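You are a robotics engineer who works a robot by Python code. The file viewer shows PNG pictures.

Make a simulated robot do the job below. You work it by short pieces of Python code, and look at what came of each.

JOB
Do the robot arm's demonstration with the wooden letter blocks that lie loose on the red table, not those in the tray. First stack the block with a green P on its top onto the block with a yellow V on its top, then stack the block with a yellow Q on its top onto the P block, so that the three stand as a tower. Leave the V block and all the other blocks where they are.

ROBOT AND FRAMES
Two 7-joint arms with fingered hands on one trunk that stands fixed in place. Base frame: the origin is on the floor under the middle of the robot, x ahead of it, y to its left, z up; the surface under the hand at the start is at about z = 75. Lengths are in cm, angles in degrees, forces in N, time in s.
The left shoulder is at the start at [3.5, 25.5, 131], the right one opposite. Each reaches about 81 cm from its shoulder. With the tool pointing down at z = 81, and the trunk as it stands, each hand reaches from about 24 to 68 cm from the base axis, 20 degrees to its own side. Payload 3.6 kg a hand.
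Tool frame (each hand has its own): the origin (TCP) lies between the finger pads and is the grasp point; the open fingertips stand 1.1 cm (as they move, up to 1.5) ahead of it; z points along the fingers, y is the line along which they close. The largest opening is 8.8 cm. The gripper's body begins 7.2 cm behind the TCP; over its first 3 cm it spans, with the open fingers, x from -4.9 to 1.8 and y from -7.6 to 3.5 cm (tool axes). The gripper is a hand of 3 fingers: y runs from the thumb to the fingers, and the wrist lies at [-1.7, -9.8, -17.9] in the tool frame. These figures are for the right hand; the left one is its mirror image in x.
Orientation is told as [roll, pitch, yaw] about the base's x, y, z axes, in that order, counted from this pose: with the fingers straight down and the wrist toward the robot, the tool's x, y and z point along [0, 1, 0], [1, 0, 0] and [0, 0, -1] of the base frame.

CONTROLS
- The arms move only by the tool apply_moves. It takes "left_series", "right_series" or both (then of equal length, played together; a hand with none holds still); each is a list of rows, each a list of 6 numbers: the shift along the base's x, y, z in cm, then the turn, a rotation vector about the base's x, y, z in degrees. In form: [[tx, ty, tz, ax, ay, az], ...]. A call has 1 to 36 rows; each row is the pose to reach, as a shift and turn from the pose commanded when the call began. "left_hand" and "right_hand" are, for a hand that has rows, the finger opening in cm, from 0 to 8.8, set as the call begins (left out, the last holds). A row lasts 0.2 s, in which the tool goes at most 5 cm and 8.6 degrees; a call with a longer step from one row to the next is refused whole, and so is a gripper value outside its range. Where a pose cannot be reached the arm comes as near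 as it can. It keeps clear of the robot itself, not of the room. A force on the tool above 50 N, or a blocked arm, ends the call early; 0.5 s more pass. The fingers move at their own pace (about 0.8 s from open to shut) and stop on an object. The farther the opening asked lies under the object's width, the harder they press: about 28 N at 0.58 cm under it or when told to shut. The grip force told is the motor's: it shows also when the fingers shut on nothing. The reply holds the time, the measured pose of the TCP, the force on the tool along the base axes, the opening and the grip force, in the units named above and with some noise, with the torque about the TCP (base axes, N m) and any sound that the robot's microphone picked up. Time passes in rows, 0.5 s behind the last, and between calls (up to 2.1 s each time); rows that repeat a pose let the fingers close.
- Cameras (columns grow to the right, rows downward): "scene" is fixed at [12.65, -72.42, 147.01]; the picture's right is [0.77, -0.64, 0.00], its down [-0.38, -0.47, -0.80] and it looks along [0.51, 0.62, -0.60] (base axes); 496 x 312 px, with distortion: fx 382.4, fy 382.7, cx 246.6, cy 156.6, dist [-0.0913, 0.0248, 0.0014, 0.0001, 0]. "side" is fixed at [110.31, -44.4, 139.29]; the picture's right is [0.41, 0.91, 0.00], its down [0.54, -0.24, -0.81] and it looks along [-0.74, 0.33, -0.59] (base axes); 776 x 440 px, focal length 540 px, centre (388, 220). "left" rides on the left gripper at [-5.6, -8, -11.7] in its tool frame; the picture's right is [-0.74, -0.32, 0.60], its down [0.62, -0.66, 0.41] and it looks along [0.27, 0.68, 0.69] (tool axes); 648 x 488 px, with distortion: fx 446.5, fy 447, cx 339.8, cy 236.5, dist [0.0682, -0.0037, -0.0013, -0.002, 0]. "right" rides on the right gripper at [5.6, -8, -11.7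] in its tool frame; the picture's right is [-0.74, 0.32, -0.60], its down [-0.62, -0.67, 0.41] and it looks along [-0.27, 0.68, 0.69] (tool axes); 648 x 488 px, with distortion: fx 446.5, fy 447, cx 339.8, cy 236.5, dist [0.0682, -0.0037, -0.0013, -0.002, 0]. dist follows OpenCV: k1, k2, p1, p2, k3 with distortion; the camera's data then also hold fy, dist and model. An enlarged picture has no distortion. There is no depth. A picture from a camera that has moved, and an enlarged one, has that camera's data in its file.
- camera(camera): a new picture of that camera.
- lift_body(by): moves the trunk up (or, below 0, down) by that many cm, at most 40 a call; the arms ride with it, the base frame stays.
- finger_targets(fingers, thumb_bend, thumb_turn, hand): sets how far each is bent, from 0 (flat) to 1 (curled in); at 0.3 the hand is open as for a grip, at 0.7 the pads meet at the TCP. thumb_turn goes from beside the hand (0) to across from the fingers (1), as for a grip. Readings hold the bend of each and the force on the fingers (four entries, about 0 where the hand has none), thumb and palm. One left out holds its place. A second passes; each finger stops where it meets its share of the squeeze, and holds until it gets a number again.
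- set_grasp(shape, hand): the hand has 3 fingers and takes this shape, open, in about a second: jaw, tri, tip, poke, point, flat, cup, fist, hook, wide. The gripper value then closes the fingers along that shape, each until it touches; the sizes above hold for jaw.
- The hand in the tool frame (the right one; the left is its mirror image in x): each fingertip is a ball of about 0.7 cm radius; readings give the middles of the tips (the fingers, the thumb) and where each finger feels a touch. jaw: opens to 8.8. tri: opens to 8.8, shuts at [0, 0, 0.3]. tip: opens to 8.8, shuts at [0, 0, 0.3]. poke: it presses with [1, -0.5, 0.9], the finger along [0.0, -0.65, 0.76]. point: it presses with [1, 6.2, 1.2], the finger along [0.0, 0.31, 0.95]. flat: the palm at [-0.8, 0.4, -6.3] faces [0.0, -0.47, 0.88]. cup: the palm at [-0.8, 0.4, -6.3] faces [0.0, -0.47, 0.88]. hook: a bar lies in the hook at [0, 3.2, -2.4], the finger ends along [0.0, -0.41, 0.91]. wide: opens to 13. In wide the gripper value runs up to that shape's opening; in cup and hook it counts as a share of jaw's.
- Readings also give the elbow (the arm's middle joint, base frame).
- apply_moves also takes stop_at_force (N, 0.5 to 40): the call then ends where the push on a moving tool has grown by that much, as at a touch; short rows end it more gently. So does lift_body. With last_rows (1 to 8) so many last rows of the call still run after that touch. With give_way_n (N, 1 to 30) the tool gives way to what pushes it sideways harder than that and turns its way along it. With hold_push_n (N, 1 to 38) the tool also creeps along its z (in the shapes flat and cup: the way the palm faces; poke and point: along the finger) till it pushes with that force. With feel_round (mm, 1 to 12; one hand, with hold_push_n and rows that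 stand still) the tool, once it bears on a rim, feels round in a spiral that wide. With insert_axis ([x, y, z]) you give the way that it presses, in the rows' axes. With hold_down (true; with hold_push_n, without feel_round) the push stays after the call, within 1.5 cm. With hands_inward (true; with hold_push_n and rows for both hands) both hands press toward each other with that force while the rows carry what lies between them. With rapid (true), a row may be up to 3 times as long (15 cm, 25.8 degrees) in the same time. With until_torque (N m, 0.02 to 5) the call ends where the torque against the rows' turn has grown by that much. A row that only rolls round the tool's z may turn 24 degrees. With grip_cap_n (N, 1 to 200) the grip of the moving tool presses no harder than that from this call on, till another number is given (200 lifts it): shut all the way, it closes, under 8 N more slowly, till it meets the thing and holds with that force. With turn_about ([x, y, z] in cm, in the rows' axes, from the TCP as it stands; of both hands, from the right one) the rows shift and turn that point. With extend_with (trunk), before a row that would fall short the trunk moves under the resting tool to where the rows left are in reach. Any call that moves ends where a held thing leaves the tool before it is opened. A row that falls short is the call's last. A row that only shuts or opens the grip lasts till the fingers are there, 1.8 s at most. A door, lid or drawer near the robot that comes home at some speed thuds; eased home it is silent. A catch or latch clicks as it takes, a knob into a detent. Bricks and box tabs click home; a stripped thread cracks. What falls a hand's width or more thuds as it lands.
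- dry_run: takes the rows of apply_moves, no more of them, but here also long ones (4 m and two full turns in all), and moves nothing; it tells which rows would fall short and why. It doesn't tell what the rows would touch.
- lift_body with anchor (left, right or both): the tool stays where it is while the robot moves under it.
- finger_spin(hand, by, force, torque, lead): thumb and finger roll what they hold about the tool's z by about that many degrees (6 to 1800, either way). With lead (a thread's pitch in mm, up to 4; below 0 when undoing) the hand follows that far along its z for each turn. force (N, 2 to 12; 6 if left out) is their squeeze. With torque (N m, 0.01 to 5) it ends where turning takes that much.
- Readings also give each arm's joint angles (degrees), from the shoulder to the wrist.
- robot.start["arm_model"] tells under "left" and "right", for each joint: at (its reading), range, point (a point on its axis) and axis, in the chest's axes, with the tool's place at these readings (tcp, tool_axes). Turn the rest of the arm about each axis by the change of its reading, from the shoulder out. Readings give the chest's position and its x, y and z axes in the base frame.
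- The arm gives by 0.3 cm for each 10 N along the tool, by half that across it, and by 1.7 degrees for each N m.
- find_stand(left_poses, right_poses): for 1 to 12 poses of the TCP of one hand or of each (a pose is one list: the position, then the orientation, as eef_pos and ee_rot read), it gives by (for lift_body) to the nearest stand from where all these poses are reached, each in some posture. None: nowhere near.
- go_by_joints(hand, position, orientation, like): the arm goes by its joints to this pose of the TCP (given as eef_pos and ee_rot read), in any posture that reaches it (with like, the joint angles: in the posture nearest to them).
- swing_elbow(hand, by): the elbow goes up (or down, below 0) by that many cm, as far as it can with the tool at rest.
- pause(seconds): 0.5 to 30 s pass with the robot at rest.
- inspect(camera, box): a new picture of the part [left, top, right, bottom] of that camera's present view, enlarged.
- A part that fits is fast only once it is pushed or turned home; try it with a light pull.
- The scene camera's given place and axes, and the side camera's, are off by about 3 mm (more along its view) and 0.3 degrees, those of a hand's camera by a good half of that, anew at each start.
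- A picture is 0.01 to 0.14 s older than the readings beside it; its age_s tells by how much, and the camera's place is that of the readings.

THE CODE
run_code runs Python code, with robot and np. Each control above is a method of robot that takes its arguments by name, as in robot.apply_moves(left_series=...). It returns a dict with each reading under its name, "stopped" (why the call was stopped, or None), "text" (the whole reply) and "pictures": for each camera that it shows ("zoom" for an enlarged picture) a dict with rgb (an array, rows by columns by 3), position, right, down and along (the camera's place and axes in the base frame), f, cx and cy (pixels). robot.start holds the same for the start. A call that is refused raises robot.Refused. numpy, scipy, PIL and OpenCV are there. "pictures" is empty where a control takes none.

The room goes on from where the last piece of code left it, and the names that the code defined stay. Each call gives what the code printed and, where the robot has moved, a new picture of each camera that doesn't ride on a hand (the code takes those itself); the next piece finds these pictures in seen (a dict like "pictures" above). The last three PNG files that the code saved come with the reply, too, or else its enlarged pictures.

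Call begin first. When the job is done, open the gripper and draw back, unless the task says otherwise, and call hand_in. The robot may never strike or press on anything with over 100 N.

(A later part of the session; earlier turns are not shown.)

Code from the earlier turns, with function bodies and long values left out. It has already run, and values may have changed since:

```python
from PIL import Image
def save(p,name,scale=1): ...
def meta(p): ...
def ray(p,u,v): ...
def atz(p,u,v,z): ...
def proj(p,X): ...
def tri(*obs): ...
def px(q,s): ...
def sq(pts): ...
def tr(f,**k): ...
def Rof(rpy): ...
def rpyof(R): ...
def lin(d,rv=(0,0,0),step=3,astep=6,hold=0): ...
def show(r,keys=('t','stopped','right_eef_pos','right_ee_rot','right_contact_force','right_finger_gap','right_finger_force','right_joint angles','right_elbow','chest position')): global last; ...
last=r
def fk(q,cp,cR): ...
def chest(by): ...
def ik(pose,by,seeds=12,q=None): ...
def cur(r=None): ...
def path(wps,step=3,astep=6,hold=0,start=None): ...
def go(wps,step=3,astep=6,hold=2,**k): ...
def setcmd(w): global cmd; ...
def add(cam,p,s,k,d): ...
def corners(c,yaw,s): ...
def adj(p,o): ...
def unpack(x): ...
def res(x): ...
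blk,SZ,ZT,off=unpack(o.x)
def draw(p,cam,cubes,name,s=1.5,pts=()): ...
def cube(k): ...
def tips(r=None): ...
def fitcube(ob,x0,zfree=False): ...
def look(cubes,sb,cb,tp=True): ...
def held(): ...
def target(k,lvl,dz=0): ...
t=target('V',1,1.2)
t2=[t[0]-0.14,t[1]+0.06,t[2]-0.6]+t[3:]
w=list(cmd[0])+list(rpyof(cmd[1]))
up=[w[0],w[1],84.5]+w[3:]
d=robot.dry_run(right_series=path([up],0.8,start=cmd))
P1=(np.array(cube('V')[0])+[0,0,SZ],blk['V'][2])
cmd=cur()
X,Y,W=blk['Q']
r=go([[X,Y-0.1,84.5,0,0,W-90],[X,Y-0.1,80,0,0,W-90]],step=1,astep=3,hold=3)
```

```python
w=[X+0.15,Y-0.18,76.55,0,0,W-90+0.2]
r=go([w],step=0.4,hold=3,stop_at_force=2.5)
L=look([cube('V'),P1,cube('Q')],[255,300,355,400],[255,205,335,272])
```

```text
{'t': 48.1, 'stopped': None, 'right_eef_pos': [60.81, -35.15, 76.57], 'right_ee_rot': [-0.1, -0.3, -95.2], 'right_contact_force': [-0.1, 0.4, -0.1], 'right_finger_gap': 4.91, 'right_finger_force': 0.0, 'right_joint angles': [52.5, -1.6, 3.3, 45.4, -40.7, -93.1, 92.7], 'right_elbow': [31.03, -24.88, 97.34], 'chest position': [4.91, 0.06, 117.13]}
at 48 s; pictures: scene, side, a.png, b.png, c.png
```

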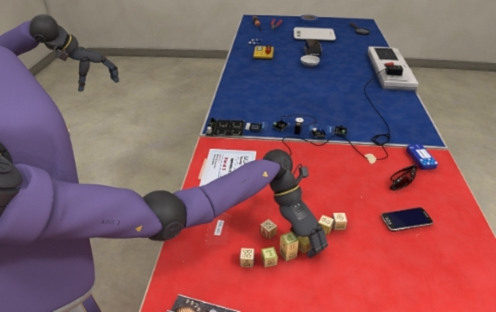

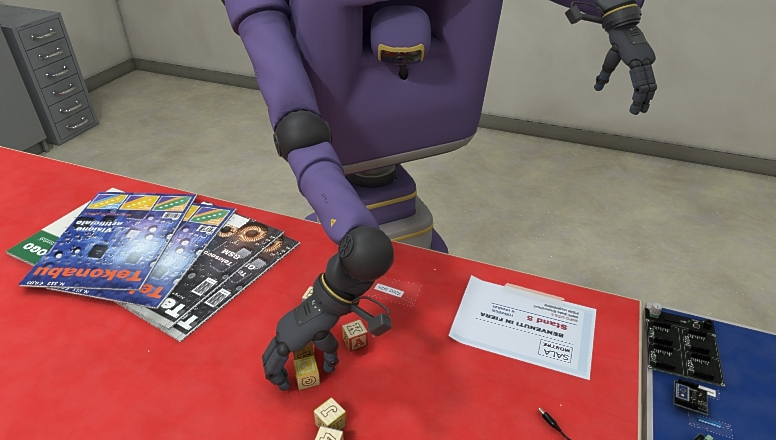

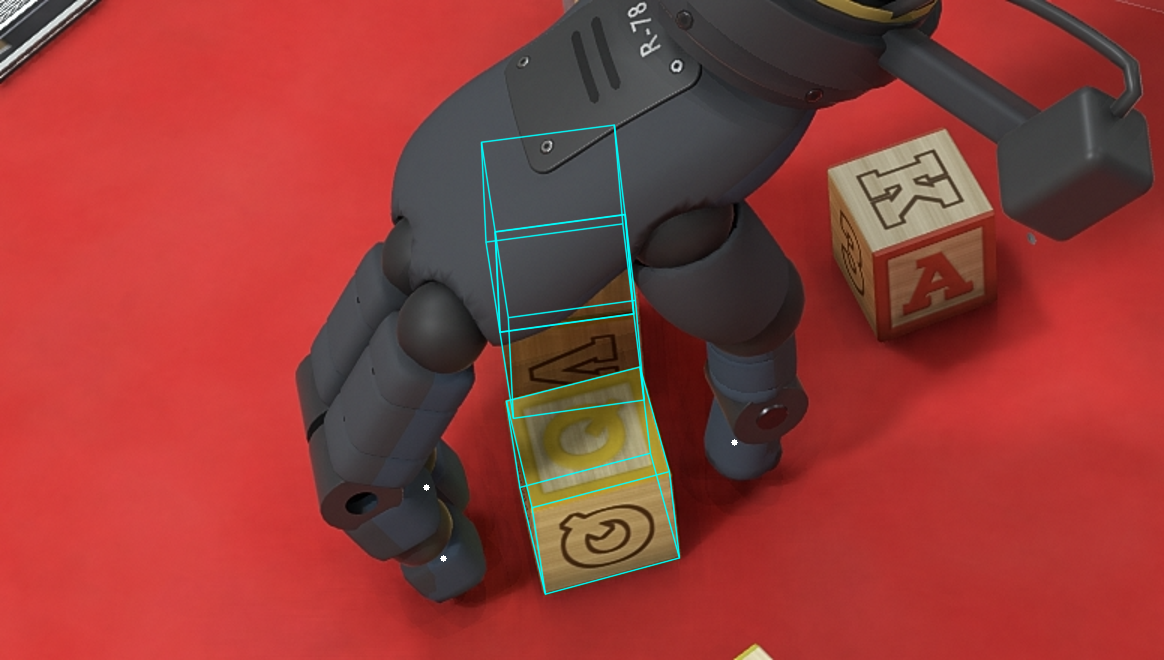

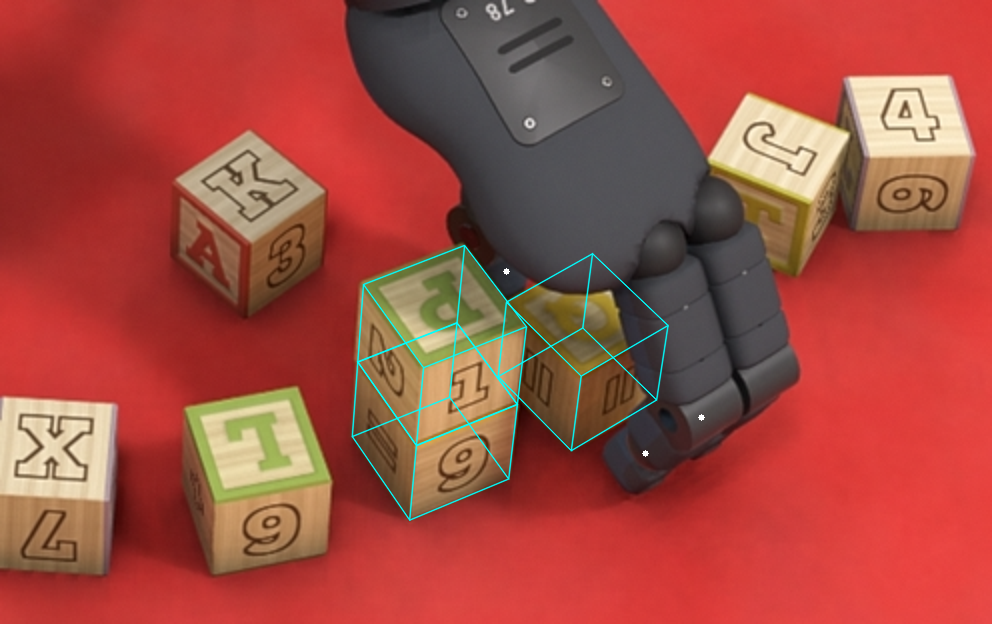

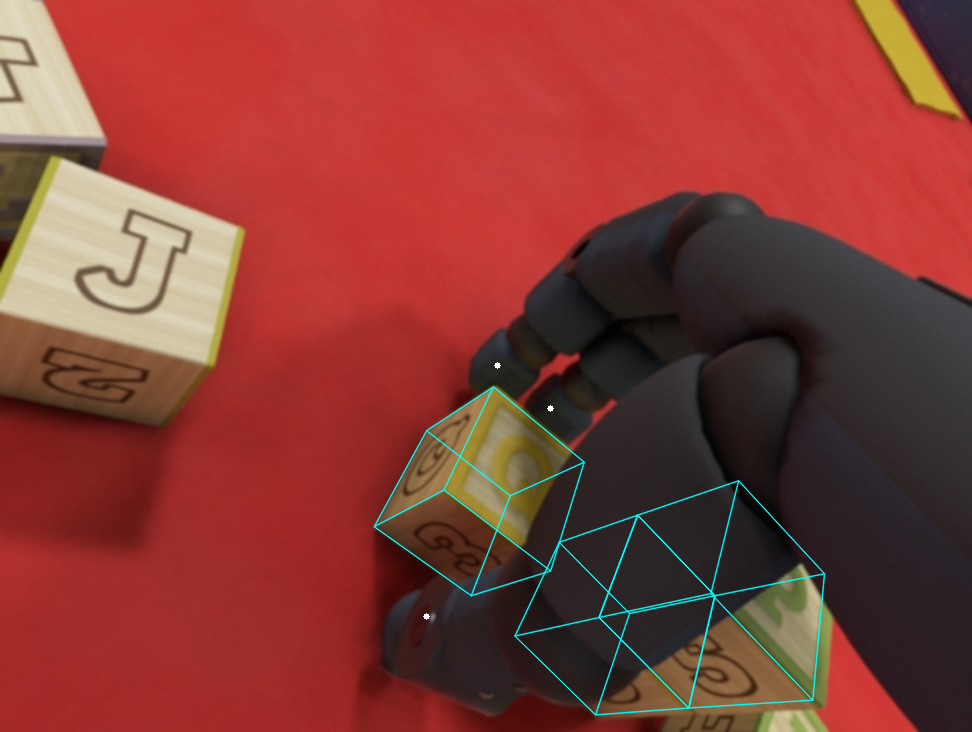

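```python
r=go([w],hold=7,right_hand=0,grip_cap_n=10)
print(r['right_fingertips'],r.get('right_touch'),r['right_finger forces'])
if 2.2<r['right_finger_gap']<3.3:
    r=go([[w[0]+0.3,w[1],79]+w[3:],[w[0]+0.3,w[1],84.5]+w[3:]],step=0.8,hold=3)
    print(r['right_fingertips'],r['right_finger forces'])
L=look([cube('V'),P1],[255,295,355,385],[265,195,345,267],tp=False)
```

```text
{'t': 50.9, 'stopped': None, 'right_eef_pos': [60.81, -35.15, 76.57], 'right_ee_rot': [-0.1, -0.3, -95.2], 'right_contact_force': [0.3, 0.9, 0.5], 'right_finger_gap': 2.35, 'right_finger_force': 9.8, 'right_joint angles': [52.5, -1.6, 3.3, 45.4, -40.7, -93.1, 92.7], 'right_elbow': [30.95, -24.84, 97.32], 'chest position': [4.91, 0.06, 117.13]}
[[0.98, 1.89, 0.35], [-1.05, 1.8, 0.43], [-0.06, -2.17, 0.37]] [[0.98, 1.37, 0.43], [-0.96, 1.34, 0.35], [0.03, -1.58, 0.25]] [4.7, 4.6, 0.1, 0.0, 9.3, 0.0]
{'t': 53.8, 'stopped': None, 'right_eef_pos': [61.07, -35.19, 84.56], 'right_ee_rot': [-0.1, -0.3, -95.2], 'right_contact_force': [0.2, 0.3, 0.0], 'right_finger_gap': 2.35, 'right_finger_force': 10.3, 'right_joint angles': [54.2, -1.8, 2.7, 58.1, -41.8, -104.4, 83.6], 'right_elbow': [31.64, -24.51, 97.87], 'chest position': [4.92, 0.06, 117.13]}
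[[0.98, 1.89, 0.35], [-1.05, 1.8, 0.43], [-0.06, -2.17, 0.37]] [4.6, 4.5, 0.0, 0.0, 9.3, 0.0]
at 54 s; pictures: scene, side, a.png, b.png, c.png
```

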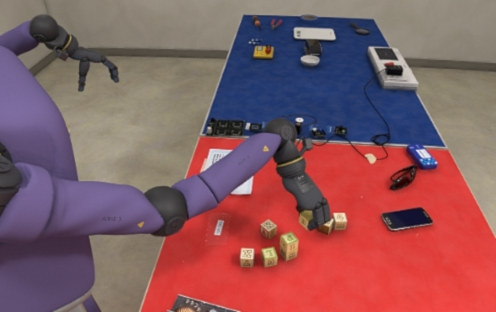

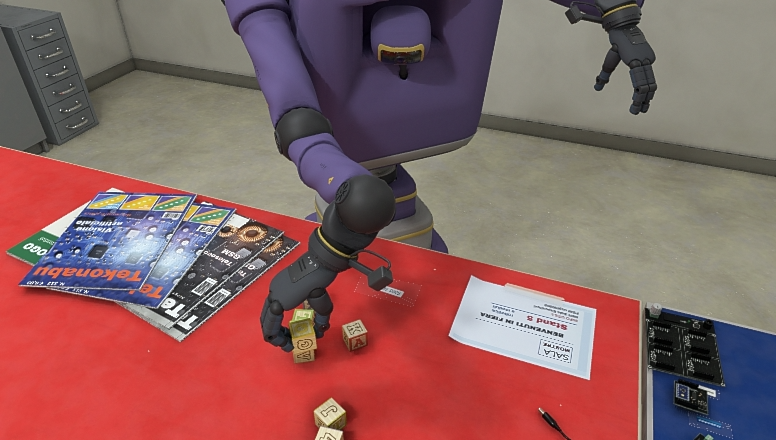

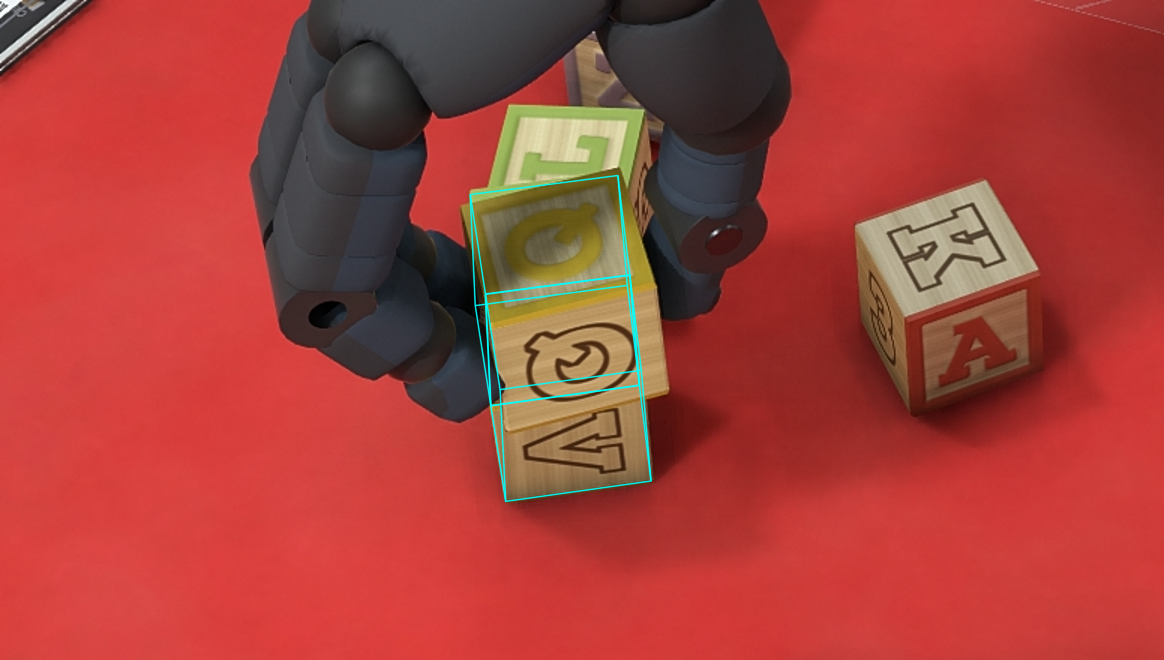

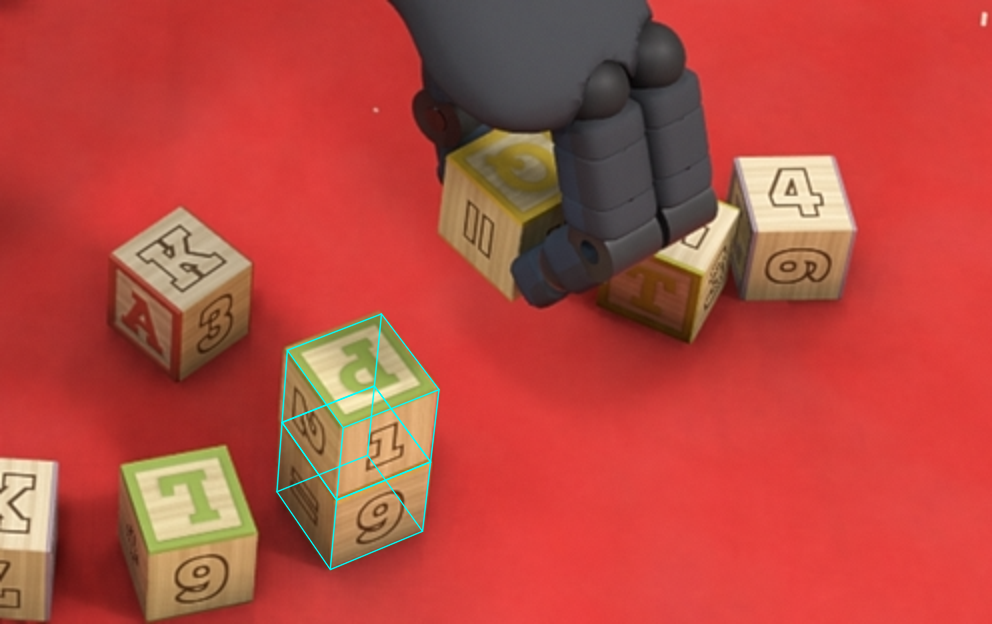

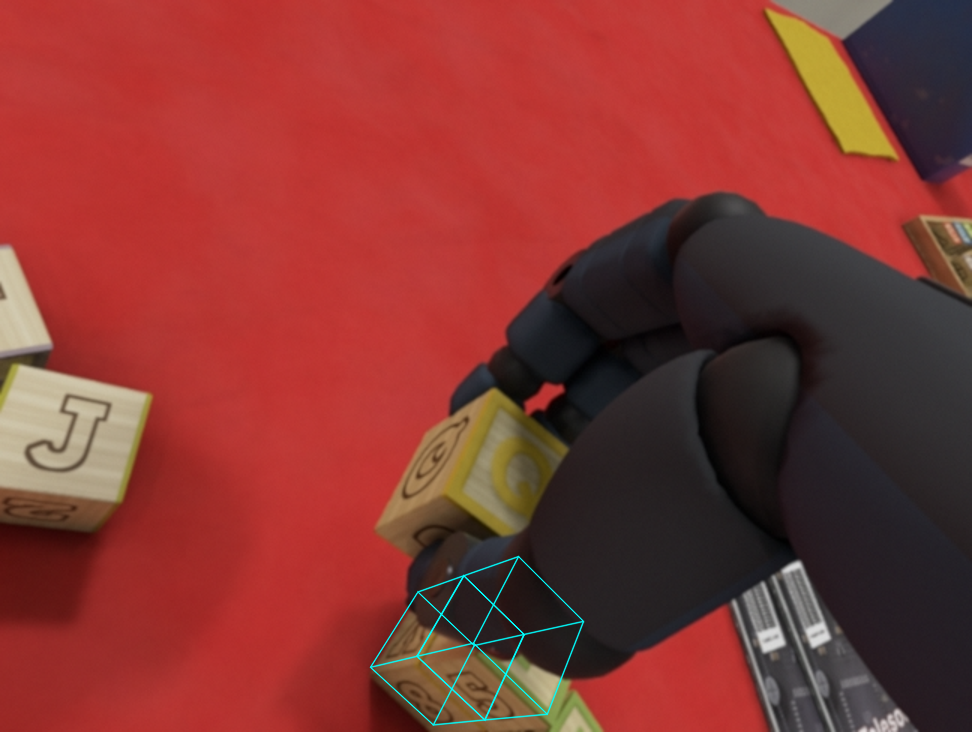

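```python
x,e=fitcube([('side',L[0],1.5,{0:(618,167),1:(460,206),2:(492,327),3:(655,286),6:(507,433),7:(669,393)}),('scene',L[1],2,{0:(447,156),1:(525,217),4:(438,235),5:(512,301)})],[61,-35,-5,84.2])
p,R=cur();inh=R.T@(np.array([x[0],x[1],x[3]])-p);dyaw=x[2]-last['right_ee_rot'][2]
print(x,e,inh,dyaw)
t=target('V',2,0.9);print(t)
r=go([[t[0],t[1],84.5]+t[3:],t],step=0.7,astep=2,hold=3)
print(held())
L=look([cube('V'),P1,held()],[255,285,355,375],[255,200,335,272],tp=False)
```

```text
[ 61.05 -34.86  -4.69  84.14] 0.046 [-0.04909632 -0.32902382  0.4183693 ] 90.51
[np.float64(56.15918129971349), np.float64(-34.4338394579941), np.float64(83.30434584816663), 0, 0, np.float64(-104.18726819869359)]
{'t': 56.5, 'stopped': None, 'right_eef_pos': [56.12, -34.35, 83.37], 'right_ee_rot': [0.2, -0.7, -104.0], 'right_contact_force': [0.2, 0.8, 0.3], 'right_finger_gap': 2.35, 'right_finger_force': 10.3, 'right_joint angles': [45.7, -1.3, -0.3, 71.0, -41.2, -114.2, 89.1], 'right_elbow': [28.48, -24.82, 94.52], 'chest position': [5.03, -0.0, 116.98]}
(array([ 56.15213445, -34.0242107 ,  82.94747342]), np.float64(-13.489999999999995))
at 57 s; pictures: scene, side, a.png, b.png, c.png
```

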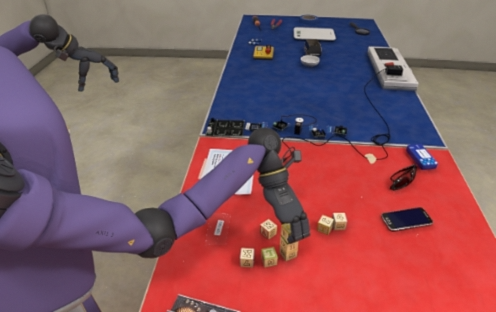

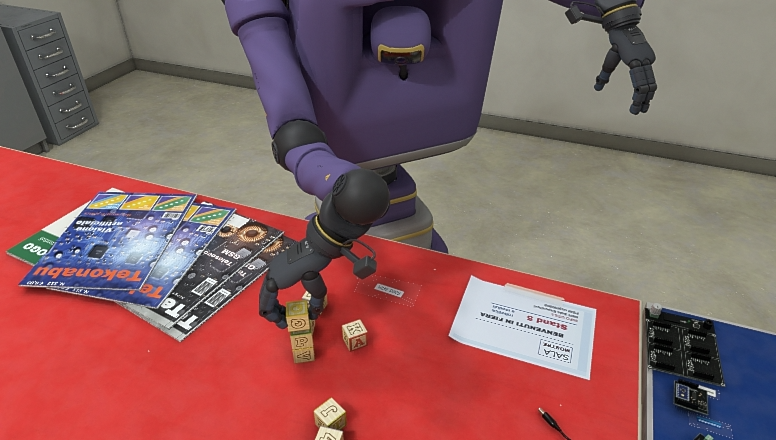

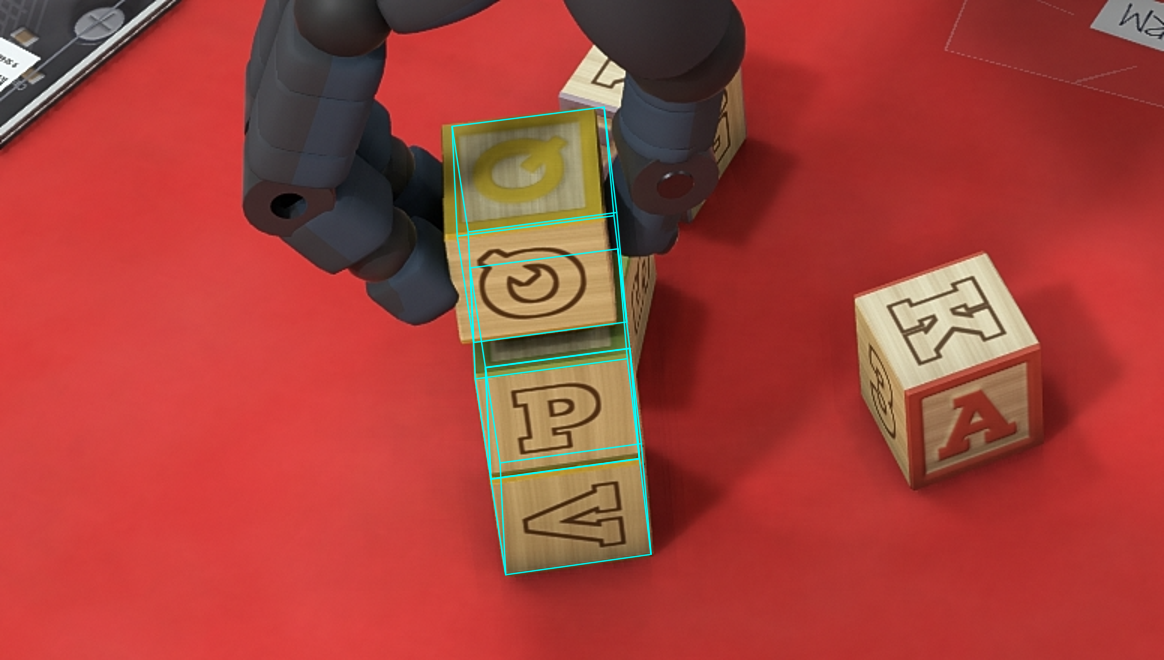

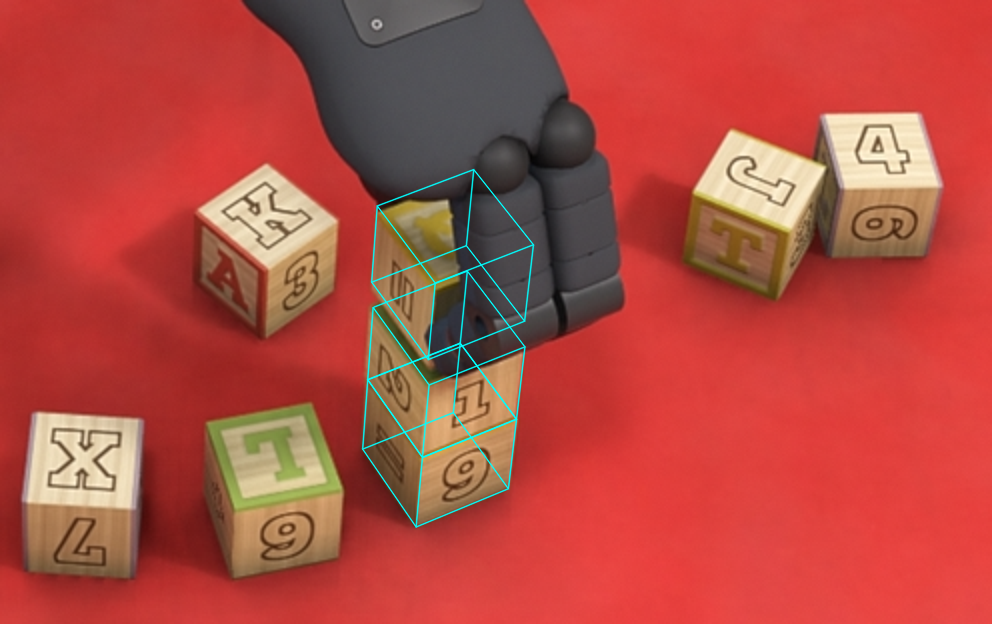

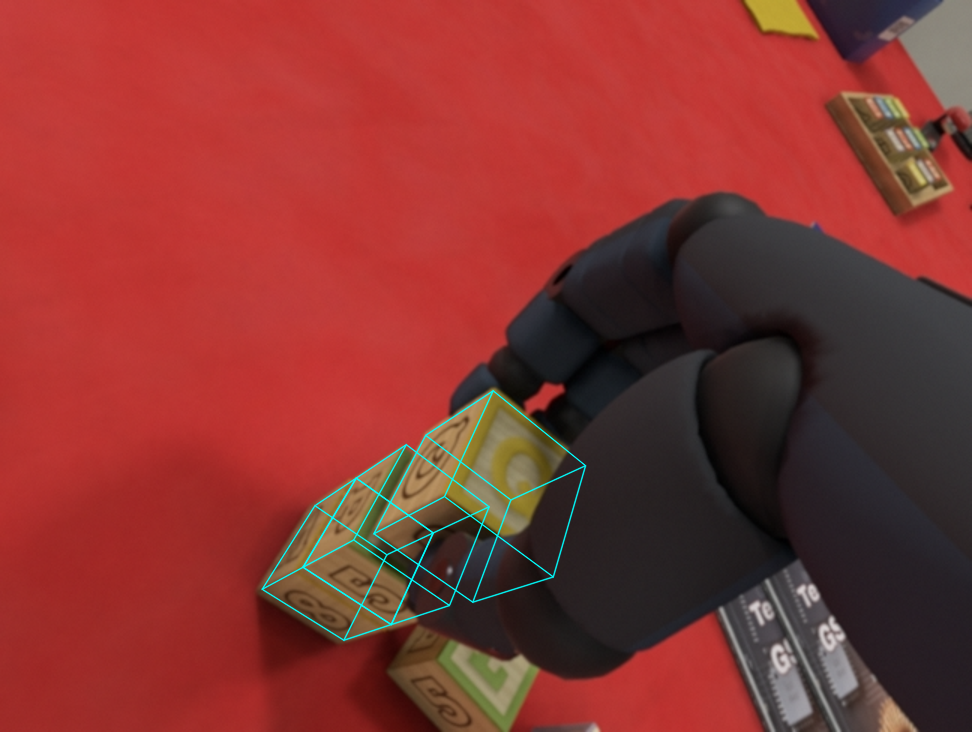

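```python
x,e=fitcube([('side',L[0],1.5,{0:(594,109),1:(442,126),2:(444,239),3:(603,220),6:(461,343),7:(615,324)}),('scene',L[1],2,{0:(378,207),1:(437,286),4:(372,286)})],[56.2,-34.2,-14,83])
print(x,e)
dx,dy=np.clip([blk['V'][0]-0.02-x[0],blk['V'][1]-x[1]],-.3,.3)
t2=[t[0]+dx,t[1]+dy,t[2]-0.4]+t[3:]
r=go([t2],step=0.3,hold=2)
r=go([[t2[0],t2[1],t[2]-1.35]+t[3:]],step=0.1,hold=0,stop_at_force=2)
r=robot.pause(seconds=0.5);show(r);print(r['right_mean force'])
Q2=(np.array(cube('V')[0])+[0,0,2*SZ],blk['V'][2])
L=look([cube('V'),P1,Q2],[255,285,355,375],[255,200,335,272],tp=False)
```

```text
[ 56.1  -34.2  -14.53  82.94] 0.037
{'t': 57.5, 'stopped': None, 'right_eef_pos': [56.21, -34.29, 83.05], 'right_ee_rot': [0.3, -0.2, -104.0], 'right_contact_force': [0.0, -0.3, 0.3], 'right_finger_gap': 2.35, 'right_finger_force': 10.2, 'right_joint angles': [45.6, -1.5, -0.1, 70.7, -41.0, -113.7, 89.6], 'right_elbow': [28.46, -24.45, 94.27], 'chest position': [5.02, -0.0, 116.98]}
{'t': 59.6, 'stopped': "stopped in row 8 (right hand): the force on the tool changed by as much as was asked; the commanded pose now lies on the row's line, as far along as the tool got", 'right_eef_pos': [56.09, -34.27, 82.55], 'right_ee_rot': [0.3, -0.1, -104.0], 'right_contact_force': [-0.1, 0.6, 1.3], 'right_finger_gap': 2.35, 'right_finger_force': 10.1, 'right_joint angles': [45.4, -1.5, 0.1, 70.2, -40.9, -113.0, 90.0], 'right_elbow': [28.31, -24.57, 94.18], 'chest position': [5.02, 0.01, 116.98]}
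{'t': 60.2, 'stopped': None, 'right_eef_pos': [56.07, -34.28, 82.55], 'right_ee_rot': [0.3, -0.2, -104.0], 'right_contact_force': [0.9, 0.2, 1.4], 'right_finger_gap': 2.35, 'right_finger_force': 10.0, 'right_joint angles': [45.3, -1.5, 0.1, 70.2, -40.9, -113.1, 90.0], 'right_elbow': [28.31, -24.57, 94.18], 'chest position': [5.02, 0.01, 116.98]}
[0.03, 0.33, 0.94]
at 60 s; pictures: scene, side, a.png, b.png, c.png
```

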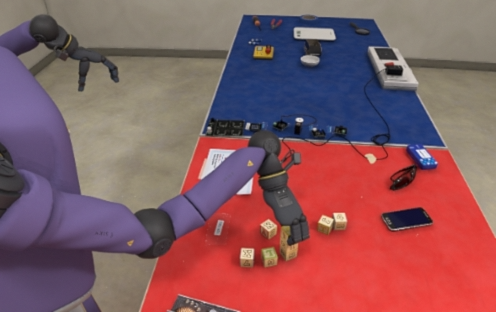

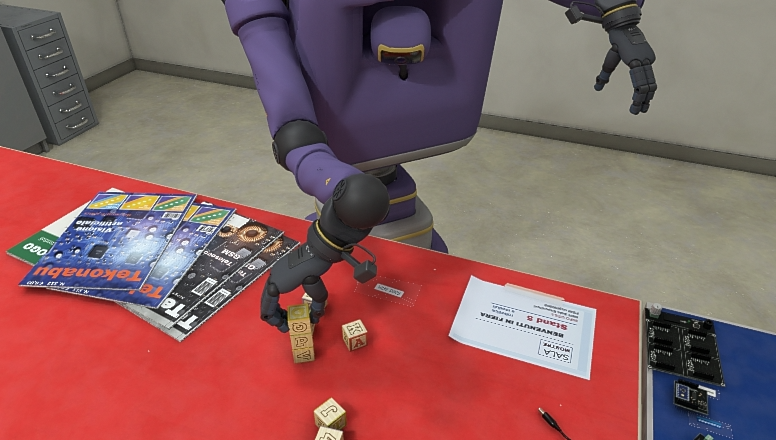

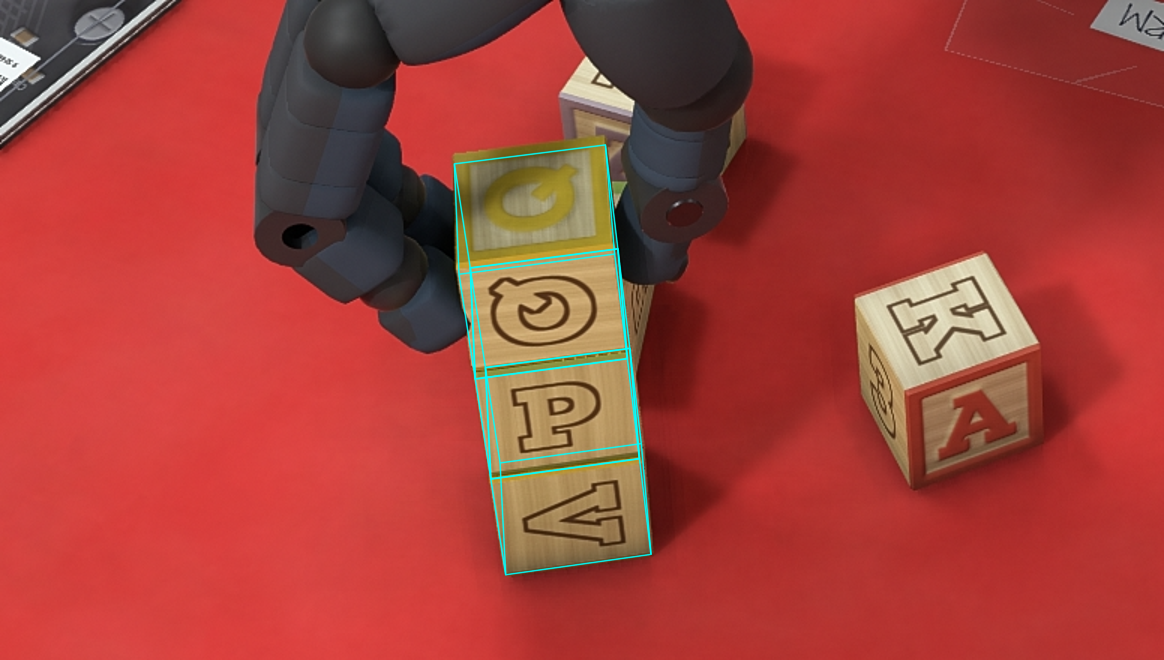

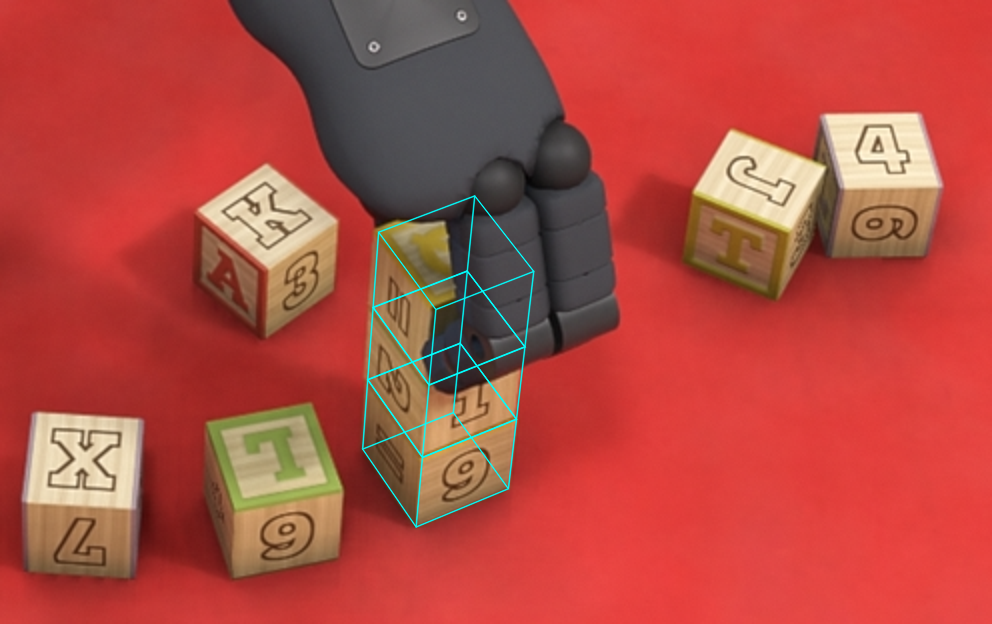

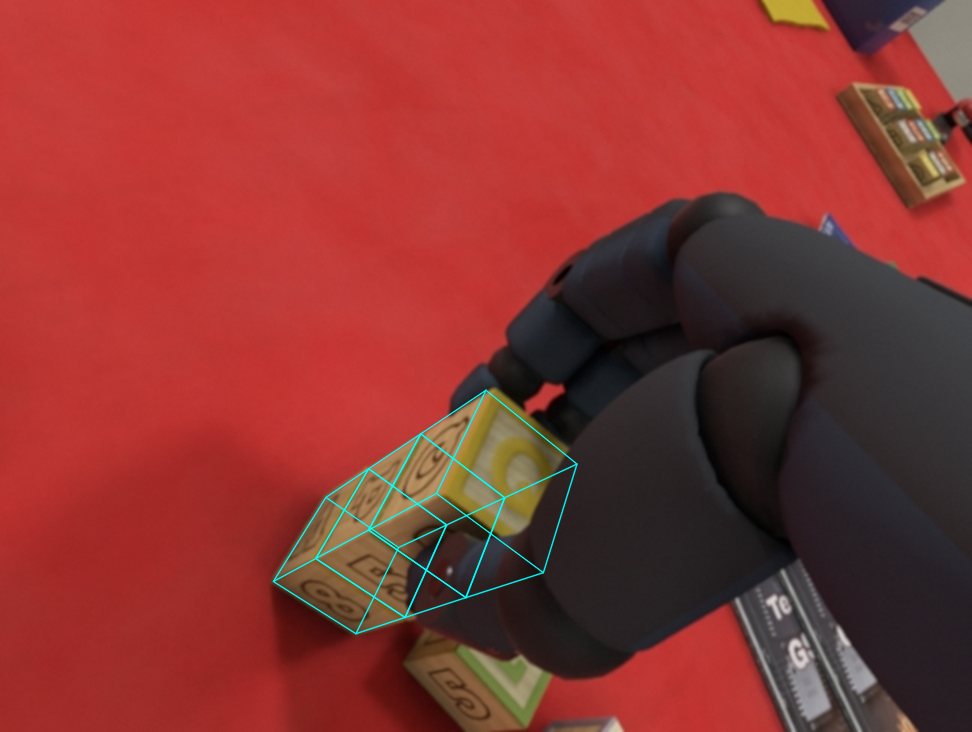

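```python
w=list(cmd[0])+list(rpyof(cmd[1]))
r=go([w],hold=5,right_hand=5.5)
up=[w[0],w[1],88]+w[3:]
d=robot.dry_run(right_series=path([up],0.8,start=cmd));print(d['text'])
if 'every row is in reach' in d['text'] and r['right_finger_gap']>4.5:
    r=go([up],step=0.8,hold=2)
L=look([cube('V'),P1,Q2],[255,285,355,375],[255,200,335,272],tp=False)
```

```text
{'t': 62.3, 'stopped': None, 'right_eef_pos': [56.07, -34.29, 82.51], 'right_ee_rot': [0.3, -0.2, -104.0], 'right_contact_force': [0.4, 0.2, -0.7], 'right_finger_gap': 5.48, 'right_finger_force': 0.1, 'right_joint angles': [45.3, -1.5, 0.1, 70.2, -40.9, -113.0, 90.0], 'right_elbow': [28.31, -24.57, 94.18], 'chest position': [5.03, -0.0, 116.98]}
every row is in reach
right fingertips at the last pose, as now bent (base frame): [[56.3, -37.9, 87.7], [54.3, -37.4, 87.7], [57.1, -30.8, 87.7]]
{'t': 64.2, 'stopped': None, 'right_eef_pos': [56.11, -34.17, 88.07], 'right_ee_rot': [0.3, -0.1, -104.0], 'right_contact_force': [-0.3, 1.4, -0.6], 'right_finger_gap': 5.48, 'right_finger_force': 0.0, 'right_joint angles': [49.0, -6.7, 7.0, 75.4, -52.3, -115.4, 79.7], 'right_elbow': [29.54, -22.29, 95.78], 'chest position': [5.13, 0.07, 117.11]}
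at 64 s; pictures: scene, side, a.png, b.png, c.png
```

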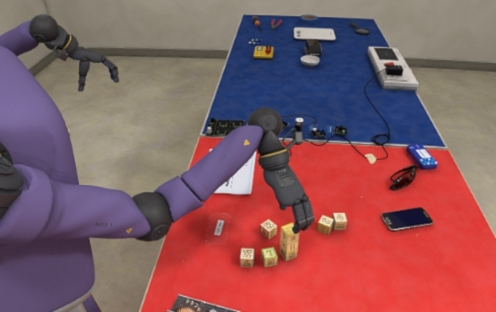

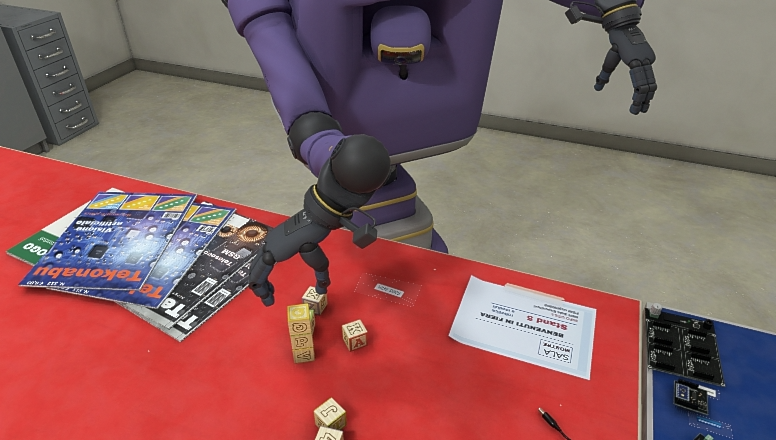

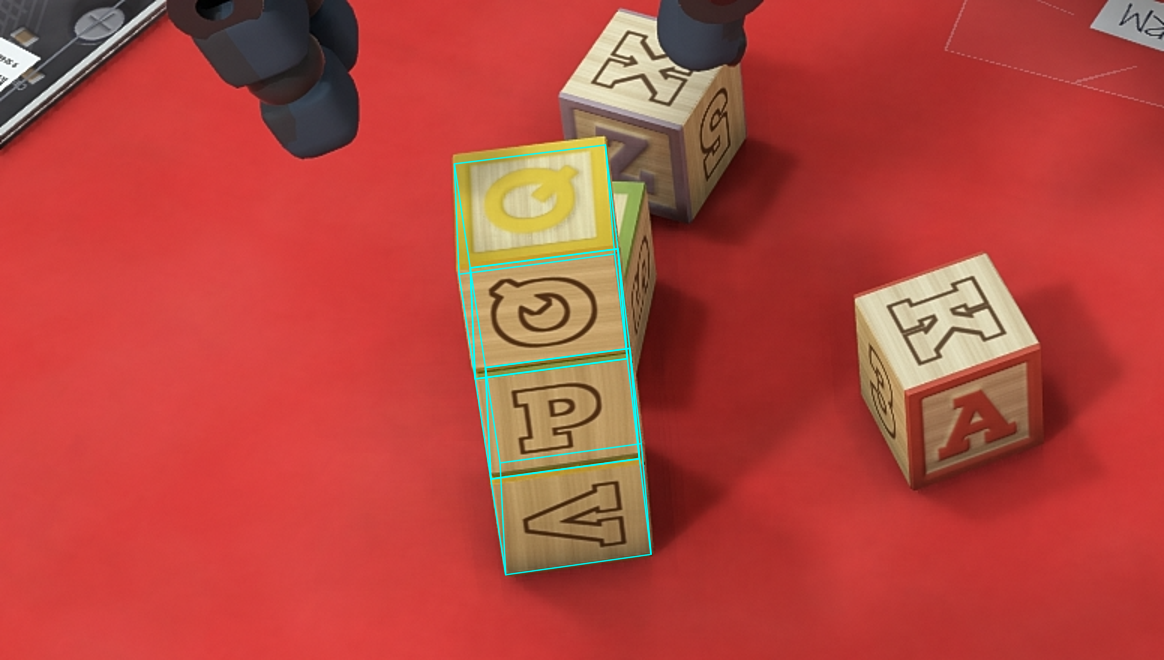

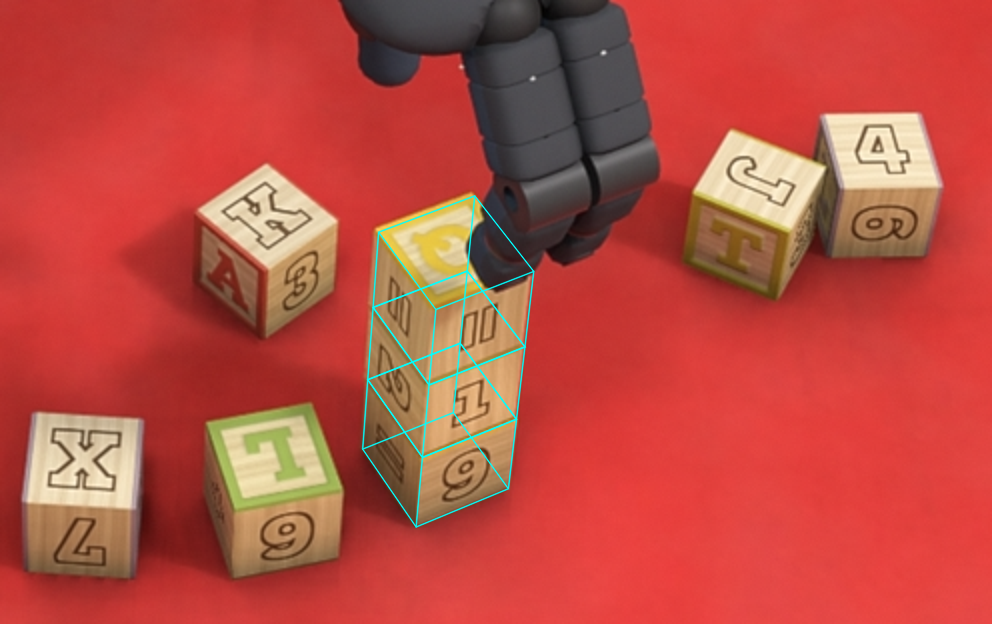

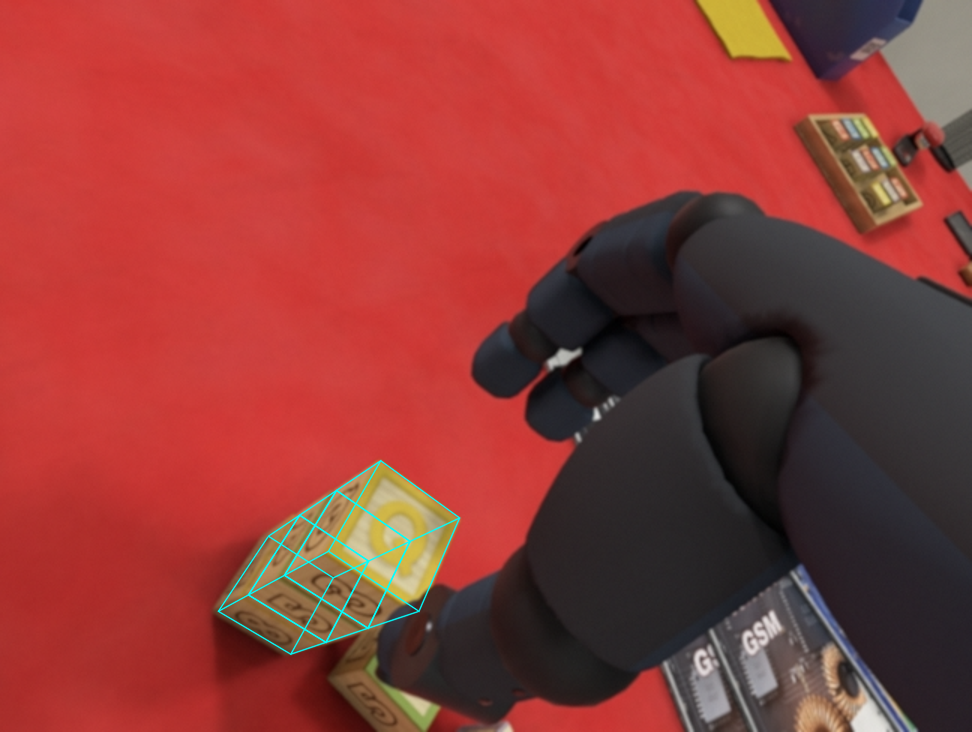

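```python
show(robot.lift_body(by=14));cmd=cur()
wp=[[38,-36,102,0,0,0]]
d=robot.dry_run(right_series=path(wp,start=cmd));print(d['text'])
if 'every row is in reach' in d['text']: go(wp,right_hand=8.8)
show(robot.pause(seconds=3))
a=robot.inspect(camera='side',box=[260,270,410,440])['pictures']['zoom'];save(a,'a.png')
b=robot.inspect(camera='scene',box=[225,195,365,285])['pictures']['zoom'];save(b,'b.png',2)
im=[np.hstack([robot.start['pictures'][c]['rgb'],robot.camera(camera=c)['pictures'][c]['rgb']]) for c in ('side',)]
Image.fromarray(im[0]).save('c.png')
```

```text
{'t': 66.5, 'stopped': None, 'right_eef_pos': [56.16, -34.19, 101.96], 'right_ee_rot': [0.2, -0.2, -104.0], 'right_contact_force': [0.1, 0.4, 0.4], 'right_finger_gap': 5.48, 'right_finger_force': 0.1, 'right_joint angles': [51.3, -9.5, 14.3, 63.1, -57.4, -108.5, 82.2], 'right_elbow': [28.75, -20.91, 112.71], 'chest position': [1.96, 0.06, 130.83]}
every row is in reach
right fingertips at the last pose, as now bent (base frame): [[41.5, -35.1, 101.7], [41.5, -37.1, 101.7], [34.4, -36.0, 101.8]]
{'t': 70.5, 'stopped': None, 'right_eef_pos': [38.04, -36.16, 102.11], 'right_ee_rot': [-0.4, 0.0, -0.1], 'right_contact_force': [0.0, 0.2, -0.6], 'right_finger_gap': 8.2, 'right_finger_force': 0.0, 'right_joint angles': [-0.1, 22.4, 17.0, 132.9, 27.7, -95.8, 3.4], 'right_elbow': [4.71, -38.18, 102.33], 'chest position': [1.78, 0.07, 130.95]}
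{'t': 73.8, 'stopped': None, 'right_eef_pos': [38.04, -36.19, 102.11], 'right_ee_rot': [-0.3, -0.1, -0.4], 'right_contact_force': [-0.4, -0.6, -0.2], 'right_finger_gap': 8.2, 'right_finger_force': 0.0, 'right_joint angles': [-0.1, 22.4, 17.0, 132.9, 27.6, -95.9, 3.5], 'right_elbow': [4.71, -38.18, 102.33], 'chest position': [1.78, 0.06, 130.95]}
at 75 s; pictures: scene, side, a.png, b.png, c.png
```

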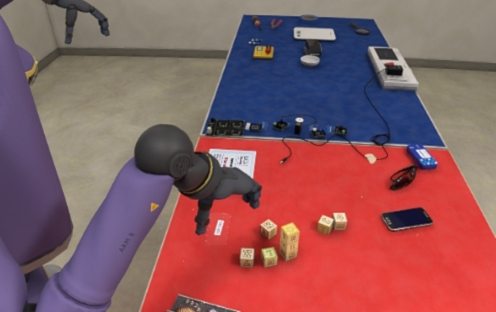

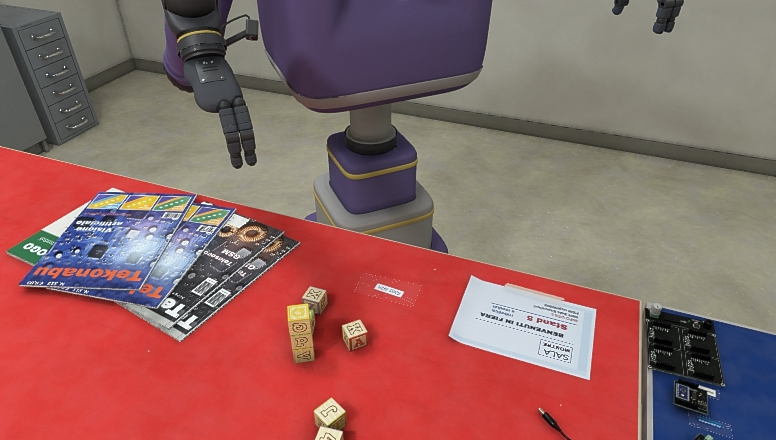

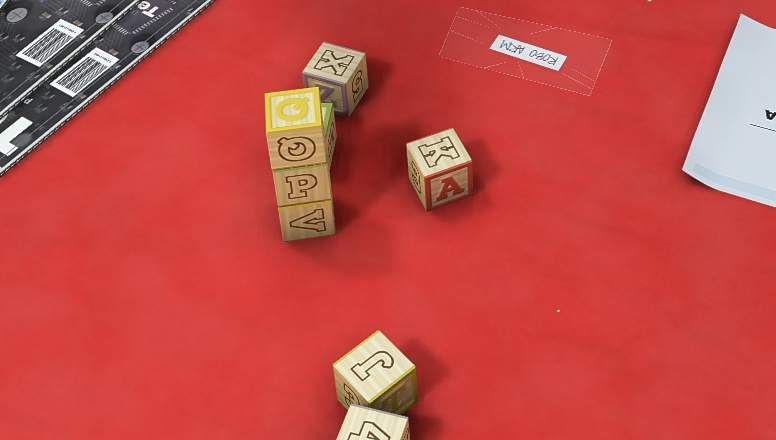

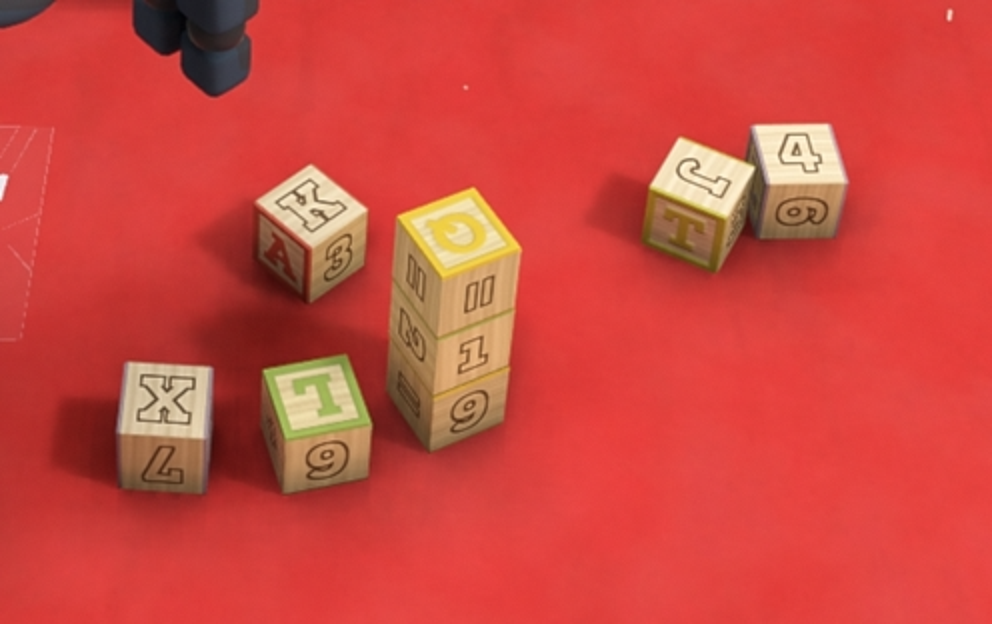

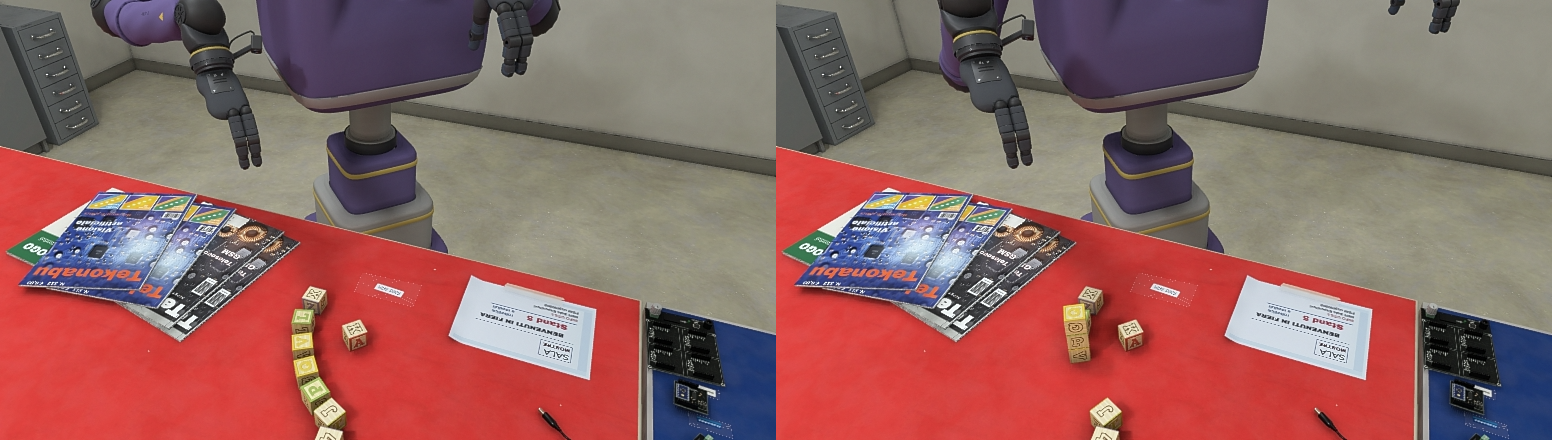

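Request:
hand_in()

```text
Handed in.
```

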